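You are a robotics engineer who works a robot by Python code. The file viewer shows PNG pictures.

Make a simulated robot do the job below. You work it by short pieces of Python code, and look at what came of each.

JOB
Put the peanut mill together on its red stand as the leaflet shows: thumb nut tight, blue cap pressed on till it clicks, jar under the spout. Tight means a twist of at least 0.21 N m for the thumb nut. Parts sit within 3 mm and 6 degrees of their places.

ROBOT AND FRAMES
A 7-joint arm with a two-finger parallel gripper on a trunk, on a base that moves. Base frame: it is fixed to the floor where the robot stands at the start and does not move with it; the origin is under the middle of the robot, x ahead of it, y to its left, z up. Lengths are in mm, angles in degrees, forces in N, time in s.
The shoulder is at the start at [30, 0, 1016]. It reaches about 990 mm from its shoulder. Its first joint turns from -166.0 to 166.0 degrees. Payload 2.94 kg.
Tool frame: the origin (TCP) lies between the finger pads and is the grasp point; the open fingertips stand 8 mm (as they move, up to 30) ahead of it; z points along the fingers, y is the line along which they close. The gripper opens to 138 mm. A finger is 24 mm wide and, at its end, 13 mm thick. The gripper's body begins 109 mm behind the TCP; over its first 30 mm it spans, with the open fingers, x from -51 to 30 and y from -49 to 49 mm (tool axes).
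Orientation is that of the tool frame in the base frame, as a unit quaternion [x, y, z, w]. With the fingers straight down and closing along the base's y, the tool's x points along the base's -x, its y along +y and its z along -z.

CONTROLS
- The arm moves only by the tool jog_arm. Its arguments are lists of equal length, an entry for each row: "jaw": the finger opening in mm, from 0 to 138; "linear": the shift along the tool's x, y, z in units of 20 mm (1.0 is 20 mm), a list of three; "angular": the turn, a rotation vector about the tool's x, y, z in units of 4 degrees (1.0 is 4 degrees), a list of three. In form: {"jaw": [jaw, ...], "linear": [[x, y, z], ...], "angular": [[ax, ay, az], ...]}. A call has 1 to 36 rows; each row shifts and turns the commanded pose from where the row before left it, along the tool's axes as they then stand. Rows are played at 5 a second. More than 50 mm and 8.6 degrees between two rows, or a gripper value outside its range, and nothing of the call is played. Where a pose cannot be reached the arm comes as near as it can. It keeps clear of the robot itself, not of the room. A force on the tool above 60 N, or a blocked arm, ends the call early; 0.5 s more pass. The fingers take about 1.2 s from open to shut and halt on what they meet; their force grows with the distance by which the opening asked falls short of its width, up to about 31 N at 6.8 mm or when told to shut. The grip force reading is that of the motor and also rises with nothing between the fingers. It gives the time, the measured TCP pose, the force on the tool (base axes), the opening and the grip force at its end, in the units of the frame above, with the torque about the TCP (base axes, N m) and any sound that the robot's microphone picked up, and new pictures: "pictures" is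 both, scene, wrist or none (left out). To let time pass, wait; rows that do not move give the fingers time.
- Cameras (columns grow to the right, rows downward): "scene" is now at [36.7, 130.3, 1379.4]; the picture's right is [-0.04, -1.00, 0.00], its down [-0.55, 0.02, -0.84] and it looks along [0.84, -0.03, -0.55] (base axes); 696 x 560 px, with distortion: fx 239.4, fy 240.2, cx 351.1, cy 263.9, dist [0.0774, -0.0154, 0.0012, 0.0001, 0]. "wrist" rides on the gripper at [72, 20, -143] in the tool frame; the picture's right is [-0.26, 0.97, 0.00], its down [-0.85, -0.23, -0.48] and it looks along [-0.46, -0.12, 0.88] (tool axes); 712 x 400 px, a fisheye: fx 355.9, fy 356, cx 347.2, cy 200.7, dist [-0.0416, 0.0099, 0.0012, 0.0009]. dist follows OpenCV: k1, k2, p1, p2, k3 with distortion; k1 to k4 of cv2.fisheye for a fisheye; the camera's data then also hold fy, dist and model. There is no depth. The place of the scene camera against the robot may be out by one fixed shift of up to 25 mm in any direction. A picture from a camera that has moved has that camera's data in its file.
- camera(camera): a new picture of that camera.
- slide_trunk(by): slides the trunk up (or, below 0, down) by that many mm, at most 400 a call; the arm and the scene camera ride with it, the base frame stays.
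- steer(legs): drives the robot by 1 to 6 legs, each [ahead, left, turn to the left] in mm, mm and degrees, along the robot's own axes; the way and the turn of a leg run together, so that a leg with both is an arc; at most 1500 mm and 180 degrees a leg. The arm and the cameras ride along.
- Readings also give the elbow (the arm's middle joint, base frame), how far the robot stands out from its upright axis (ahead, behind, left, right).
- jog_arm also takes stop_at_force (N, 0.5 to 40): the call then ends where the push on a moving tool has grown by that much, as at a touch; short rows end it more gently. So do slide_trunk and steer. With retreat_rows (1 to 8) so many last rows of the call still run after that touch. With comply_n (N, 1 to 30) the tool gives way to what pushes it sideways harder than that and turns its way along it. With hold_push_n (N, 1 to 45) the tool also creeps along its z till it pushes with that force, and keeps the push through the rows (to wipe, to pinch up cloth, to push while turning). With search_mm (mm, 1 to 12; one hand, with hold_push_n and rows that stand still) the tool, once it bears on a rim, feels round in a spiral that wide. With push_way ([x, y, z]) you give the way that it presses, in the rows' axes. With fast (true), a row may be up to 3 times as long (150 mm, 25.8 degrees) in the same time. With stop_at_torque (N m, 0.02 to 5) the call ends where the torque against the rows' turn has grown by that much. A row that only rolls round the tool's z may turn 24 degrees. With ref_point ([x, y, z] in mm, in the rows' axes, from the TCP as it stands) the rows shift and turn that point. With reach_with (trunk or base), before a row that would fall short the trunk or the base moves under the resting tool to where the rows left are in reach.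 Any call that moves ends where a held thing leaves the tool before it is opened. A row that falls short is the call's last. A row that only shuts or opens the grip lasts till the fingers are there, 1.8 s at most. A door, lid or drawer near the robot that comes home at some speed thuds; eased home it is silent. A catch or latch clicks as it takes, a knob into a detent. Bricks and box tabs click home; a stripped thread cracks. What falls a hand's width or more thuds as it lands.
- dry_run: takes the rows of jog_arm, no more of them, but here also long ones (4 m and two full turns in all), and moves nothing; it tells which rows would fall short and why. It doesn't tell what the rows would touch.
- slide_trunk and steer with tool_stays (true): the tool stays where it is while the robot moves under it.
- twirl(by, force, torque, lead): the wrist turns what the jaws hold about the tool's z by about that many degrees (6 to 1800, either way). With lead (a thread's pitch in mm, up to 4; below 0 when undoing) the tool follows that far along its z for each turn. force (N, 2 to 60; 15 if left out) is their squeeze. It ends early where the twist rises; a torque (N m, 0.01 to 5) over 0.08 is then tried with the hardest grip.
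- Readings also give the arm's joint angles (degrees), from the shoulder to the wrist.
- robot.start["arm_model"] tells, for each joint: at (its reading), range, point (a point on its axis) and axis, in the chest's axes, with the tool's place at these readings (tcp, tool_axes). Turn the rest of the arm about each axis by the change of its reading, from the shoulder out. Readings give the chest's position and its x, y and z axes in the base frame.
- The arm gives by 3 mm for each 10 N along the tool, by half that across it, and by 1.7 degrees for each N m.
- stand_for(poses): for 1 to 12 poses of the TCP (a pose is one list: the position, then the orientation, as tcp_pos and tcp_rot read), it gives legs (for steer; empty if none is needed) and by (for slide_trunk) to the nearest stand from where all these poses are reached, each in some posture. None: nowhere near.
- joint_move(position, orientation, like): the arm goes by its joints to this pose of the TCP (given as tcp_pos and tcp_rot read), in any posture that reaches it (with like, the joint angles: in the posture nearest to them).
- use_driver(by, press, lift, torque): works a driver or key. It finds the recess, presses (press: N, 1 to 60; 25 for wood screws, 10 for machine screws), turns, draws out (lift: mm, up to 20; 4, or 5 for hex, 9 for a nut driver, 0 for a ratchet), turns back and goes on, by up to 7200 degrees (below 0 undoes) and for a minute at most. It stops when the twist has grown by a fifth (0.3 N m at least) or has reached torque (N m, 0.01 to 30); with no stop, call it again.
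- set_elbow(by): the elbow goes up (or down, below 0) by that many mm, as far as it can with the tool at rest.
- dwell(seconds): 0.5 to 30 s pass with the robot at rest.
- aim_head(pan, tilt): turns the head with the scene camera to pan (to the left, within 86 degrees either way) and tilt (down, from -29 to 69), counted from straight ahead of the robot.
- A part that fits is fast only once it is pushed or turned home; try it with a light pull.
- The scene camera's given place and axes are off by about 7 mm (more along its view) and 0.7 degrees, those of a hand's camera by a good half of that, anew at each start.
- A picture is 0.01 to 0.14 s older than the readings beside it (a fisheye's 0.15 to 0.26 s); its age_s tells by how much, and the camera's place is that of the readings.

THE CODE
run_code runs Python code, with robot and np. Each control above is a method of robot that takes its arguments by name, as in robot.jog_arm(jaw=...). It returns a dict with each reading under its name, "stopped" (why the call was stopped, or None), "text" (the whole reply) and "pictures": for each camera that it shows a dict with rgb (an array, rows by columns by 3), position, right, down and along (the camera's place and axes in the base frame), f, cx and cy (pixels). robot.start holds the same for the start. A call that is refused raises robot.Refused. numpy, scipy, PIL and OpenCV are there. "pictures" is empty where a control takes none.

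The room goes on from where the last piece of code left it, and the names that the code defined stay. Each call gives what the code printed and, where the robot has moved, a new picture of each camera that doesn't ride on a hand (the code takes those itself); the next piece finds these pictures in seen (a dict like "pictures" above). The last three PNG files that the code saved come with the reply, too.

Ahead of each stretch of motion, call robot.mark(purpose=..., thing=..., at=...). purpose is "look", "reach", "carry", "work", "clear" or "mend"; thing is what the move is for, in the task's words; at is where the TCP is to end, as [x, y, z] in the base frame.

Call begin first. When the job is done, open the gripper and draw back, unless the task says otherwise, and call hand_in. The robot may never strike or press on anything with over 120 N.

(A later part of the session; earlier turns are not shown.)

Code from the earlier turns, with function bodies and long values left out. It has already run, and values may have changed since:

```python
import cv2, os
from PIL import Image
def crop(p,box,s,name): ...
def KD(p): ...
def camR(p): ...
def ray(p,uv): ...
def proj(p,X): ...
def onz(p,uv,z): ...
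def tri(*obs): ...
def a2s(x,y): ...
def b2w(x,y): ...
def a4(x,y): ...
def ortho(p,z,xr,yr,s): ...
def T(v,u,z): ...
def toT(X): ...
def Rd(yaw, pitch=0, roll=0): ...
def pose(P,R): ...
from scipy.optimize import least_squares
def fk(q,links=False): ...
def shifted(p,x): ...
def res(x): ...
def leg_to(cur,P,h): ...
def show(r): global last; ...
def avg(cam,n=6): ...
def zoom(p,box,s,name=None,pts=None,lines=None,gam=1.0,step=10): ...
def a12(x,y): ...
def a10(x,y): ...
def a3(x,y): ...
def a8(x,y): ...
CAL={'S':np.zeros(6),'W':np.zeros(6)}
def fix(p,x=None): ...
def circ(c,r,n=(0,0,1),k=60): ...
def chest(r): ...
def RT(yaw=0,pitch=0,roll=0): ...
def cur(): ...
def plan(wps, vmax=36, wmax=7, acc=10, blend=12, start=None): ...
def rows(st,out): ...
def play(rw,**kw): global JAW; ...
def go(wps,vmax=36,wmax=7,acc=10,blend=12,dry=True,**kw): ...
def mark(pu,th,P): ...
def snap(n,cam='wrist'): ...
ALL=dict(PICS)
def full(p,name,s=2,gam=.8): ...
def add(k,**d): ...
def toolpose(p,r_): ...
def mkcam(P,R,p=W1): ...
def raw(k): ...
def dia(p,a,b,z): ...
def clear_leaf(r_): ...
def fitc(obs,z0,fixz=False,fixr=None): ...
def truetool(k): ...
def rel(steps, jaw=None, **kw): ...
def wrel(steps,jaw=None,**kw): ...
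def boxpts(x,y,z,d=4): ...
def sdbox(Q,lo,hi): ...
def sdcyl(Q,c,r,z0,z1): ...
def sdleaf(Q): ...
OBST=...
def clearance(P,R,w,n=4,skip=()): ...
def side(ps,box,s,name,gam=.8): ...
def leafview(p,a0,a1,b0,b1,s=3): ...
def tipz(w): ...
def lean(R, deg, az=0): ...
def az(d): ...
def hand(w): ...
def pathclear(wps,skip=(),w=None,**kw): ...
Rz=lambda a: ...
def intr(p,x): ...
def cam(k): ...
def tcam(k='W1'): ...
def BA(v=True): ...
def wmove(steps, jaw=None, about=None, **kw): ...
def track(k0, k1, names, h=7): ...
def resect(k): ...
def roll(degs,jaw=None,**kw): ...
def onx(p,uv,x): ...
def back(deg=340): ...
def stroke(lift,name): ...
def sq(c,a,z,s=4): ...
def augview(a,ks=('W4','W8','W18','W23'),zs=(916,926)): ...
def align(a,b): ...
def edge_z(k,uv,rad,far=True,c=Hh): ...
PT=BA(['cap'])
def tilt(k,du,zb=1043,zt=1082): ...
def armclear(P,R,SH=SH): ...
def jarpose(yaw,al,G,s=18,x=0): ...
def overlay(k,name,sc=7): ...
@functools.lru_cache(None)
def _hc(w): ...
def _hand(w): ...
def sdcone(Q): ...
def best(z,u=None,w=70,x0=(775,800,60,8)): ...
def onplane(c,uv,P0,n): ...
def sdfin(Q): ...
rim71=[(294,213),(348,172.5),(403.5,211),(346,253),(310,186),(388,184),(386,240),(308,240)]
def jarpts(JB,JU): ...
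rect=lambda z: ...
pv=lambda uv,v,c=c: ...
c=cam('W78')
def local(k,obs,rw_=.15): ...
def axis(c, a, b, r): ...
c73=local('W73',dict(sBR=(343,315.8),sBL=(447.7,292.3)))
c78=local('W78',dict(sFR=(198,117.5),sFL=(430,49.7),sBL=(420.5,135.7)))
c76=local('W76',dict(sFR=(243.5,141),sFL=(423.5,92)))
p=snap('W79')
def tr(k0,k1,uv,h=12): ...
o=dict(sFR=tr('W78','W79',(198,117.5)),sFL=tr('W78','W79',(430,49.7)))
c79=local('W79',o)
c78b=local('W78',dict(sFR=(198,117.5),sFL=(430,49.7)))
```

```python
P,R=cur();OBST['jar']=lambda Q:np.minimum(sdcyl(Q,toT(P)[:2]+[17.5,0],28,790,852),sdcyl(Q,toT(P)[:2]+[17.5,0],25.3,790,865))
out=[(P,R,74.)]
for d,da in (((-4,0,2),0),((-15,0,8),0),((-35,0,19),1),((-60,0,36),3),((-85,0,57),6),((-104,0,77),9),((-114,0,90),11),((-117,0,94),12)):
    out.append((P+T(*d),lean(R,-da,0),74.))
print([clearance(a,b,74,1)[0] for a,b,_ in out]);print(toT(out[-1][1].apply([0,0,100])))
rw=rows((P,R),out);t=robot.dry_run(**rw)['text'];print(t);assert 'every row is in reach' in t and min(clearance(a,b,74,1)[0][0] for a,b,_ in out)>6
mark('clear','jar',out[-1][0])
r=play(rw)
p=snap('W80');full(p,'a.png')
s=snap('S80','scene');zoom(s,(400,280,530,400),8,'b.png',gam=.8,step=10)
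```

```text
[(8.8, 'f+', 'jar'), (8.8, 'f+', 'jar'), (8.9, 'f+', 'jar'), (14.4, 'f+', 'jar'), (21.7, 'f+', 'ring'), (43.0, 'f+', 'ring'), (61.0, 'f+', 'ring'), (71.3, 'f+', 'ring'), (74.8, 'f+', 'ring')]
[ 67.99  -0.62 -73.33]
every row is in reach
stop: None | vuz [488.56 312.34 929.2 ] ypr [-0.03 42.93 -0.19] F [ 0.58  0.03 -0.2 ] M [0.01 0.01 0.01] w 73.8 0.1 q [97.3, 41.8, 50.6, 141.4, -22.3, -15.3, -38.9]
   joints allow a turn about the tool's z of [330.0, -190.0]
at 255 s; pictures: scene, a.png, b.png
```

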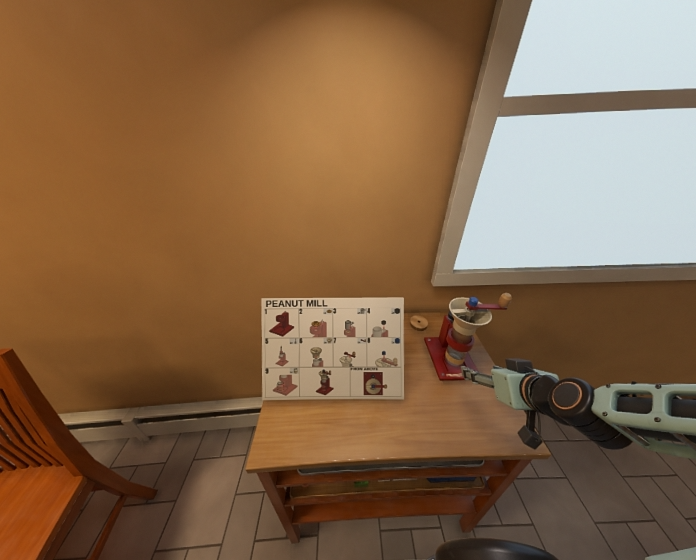

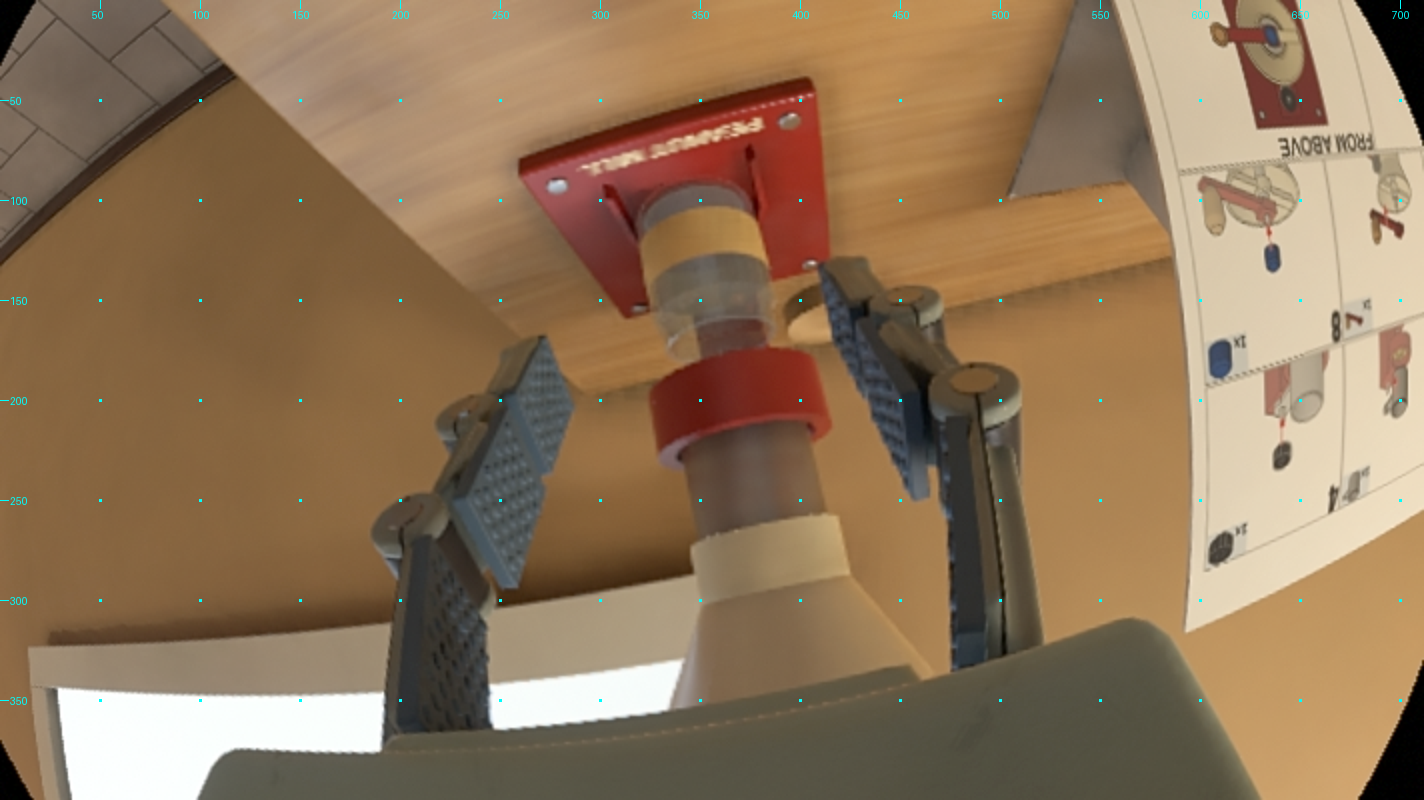

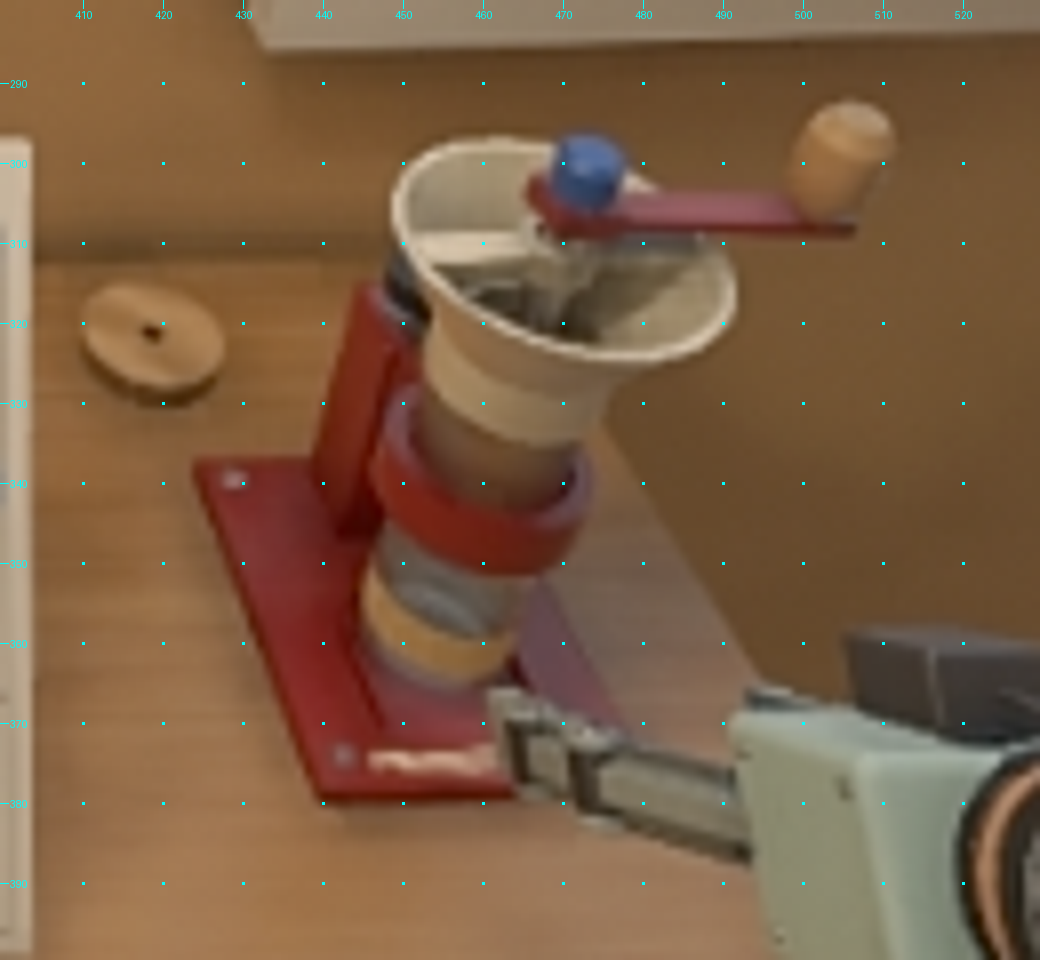

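```python
c80=local('W80',dict(sFR=b2w(557,186),sFL=b2w(790,120.5),sBL=b2w(811,265),sBR=b2w(640,308)))
L=[proj(c80,circ(T(619.8,313.5,z),rr)) for z,rr in ((790.5,27),(808,28.2),(832,28.2),(860.5,24.6))]
a=zoom(ALL['W80'],(290,70,410,200),7,gam=.7,lines=L);b=zoom(ALL['W80'],(290,70,410,200),7,gam=.7)
W=Image.new('RGB',(a.width*2,a.height));W.paste(a,(0,0));W.paste(b,(a.width,0));W.save('a.png')
zoom(ALL['S80'],(258,294,408,404),9,'b.png',gam=.9,step=50)
zoom(ALL['W80'],(300,150,480,370),5,'c.png',gam=.8,lines=[proj(c80,circ(T(619.8,313.5,z),rr)) for z,rr in ((908,37),(950,29),(972,29))],step=20)
```

```text
W80 shift [ 0.41  1.27 -1.91] [ 0.01 -0.02 -0.02] res 0.27
at 255 s; pictures: a.png, b.png, c.png
```

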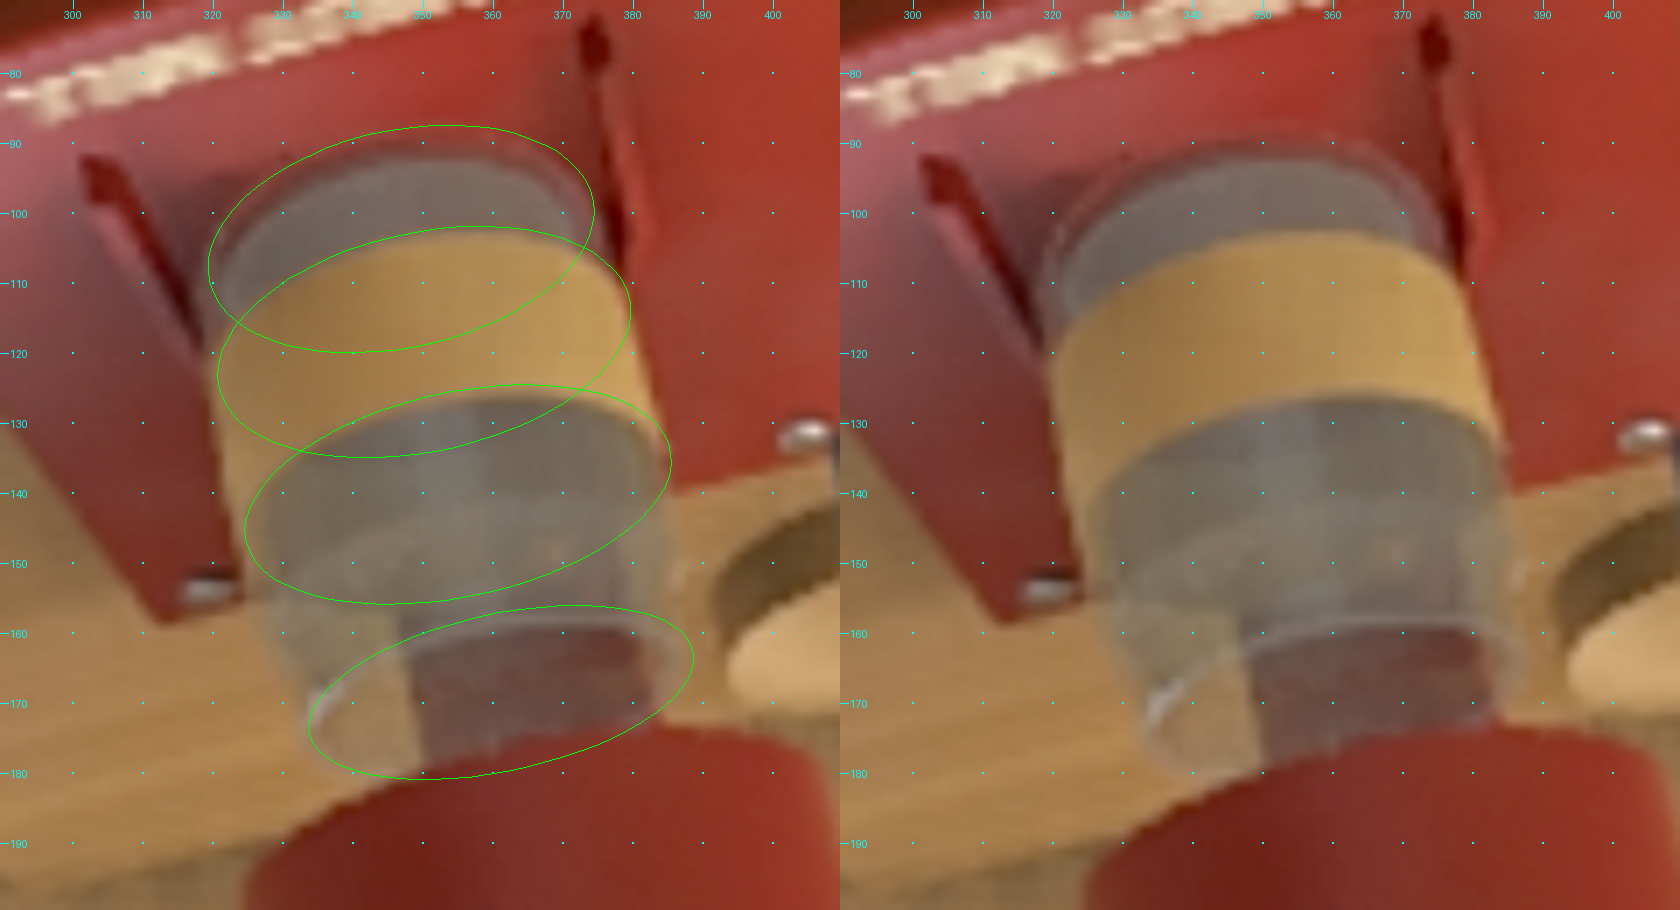

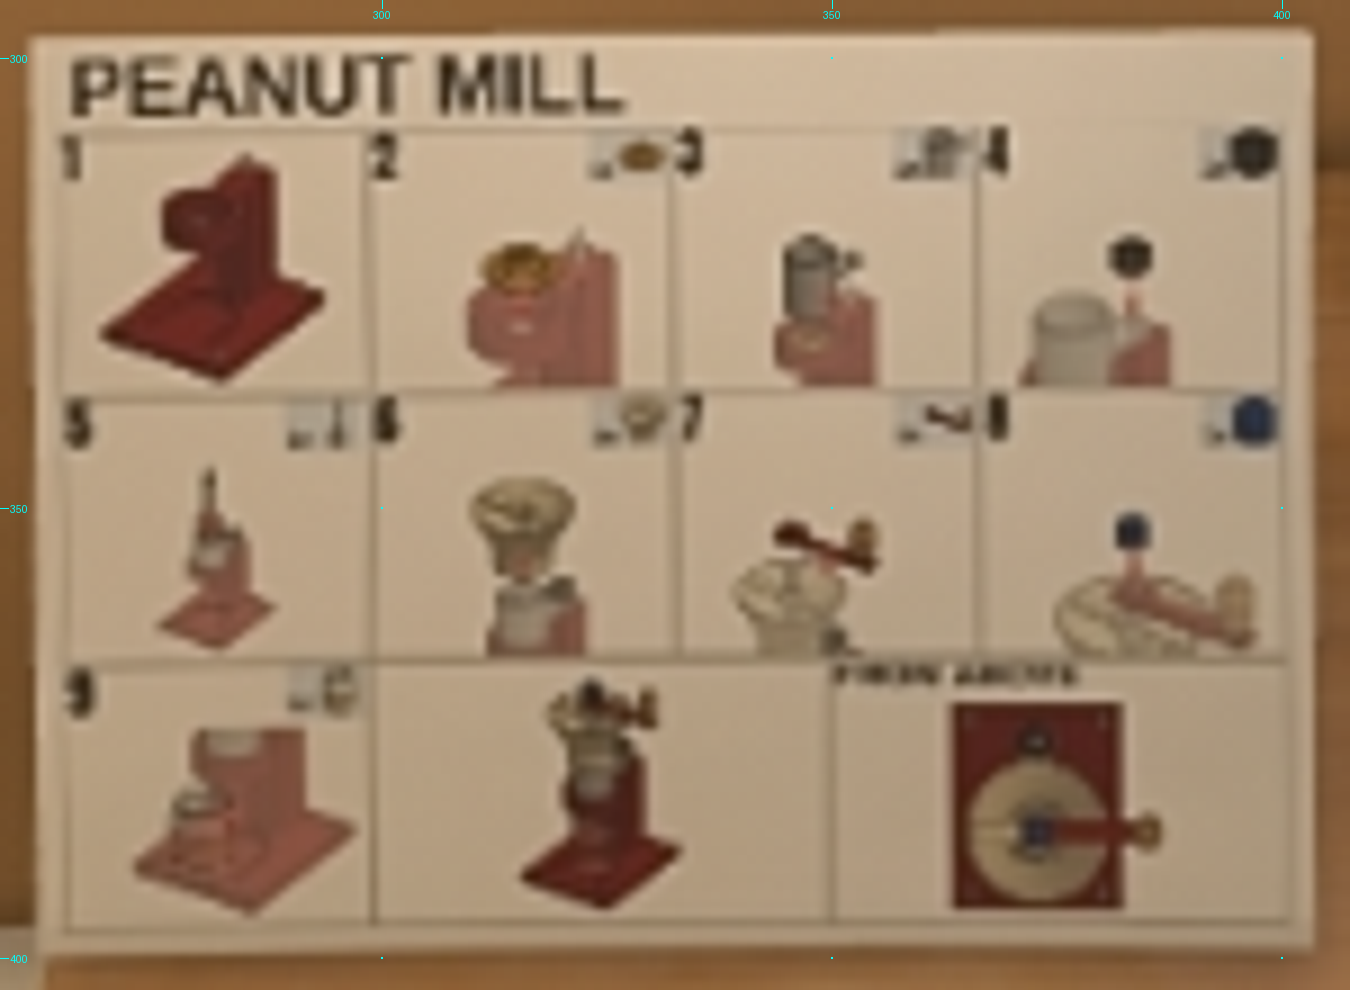

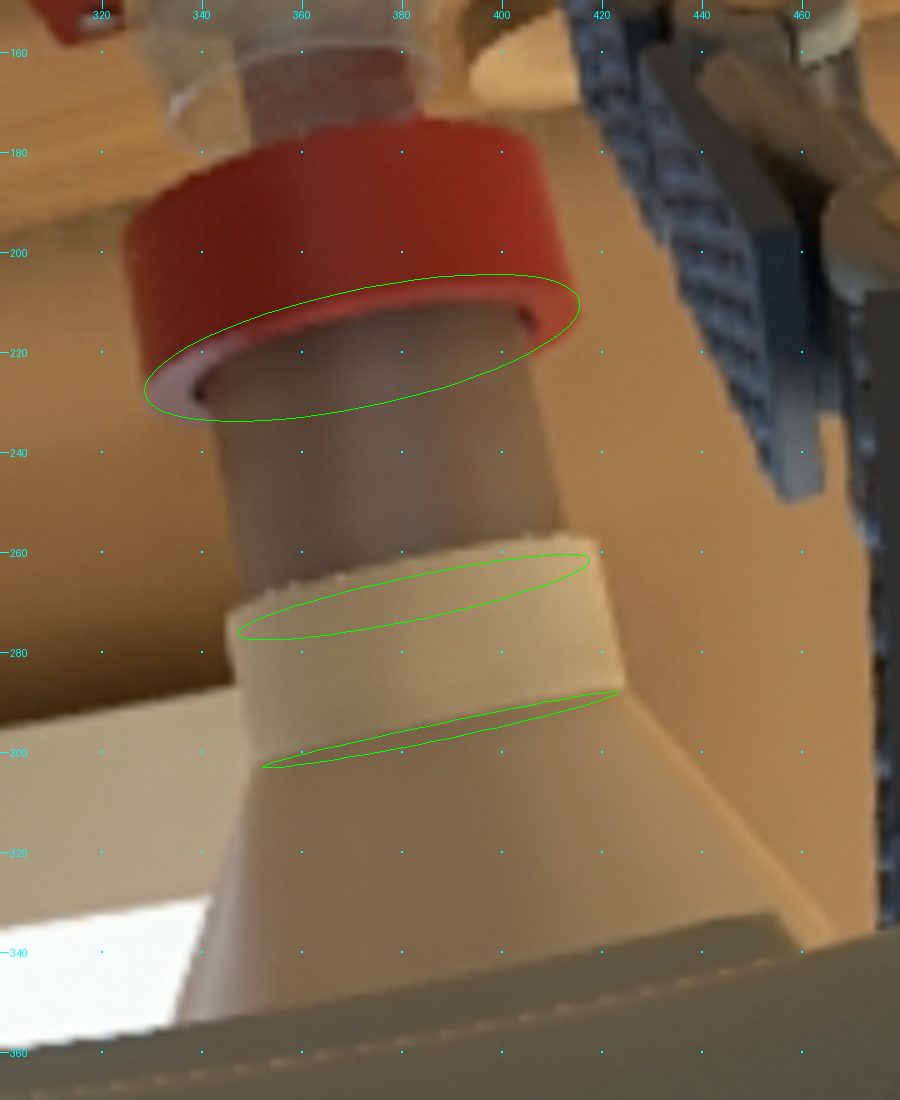

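Request:
hand_in()

```text
Handed in.
```

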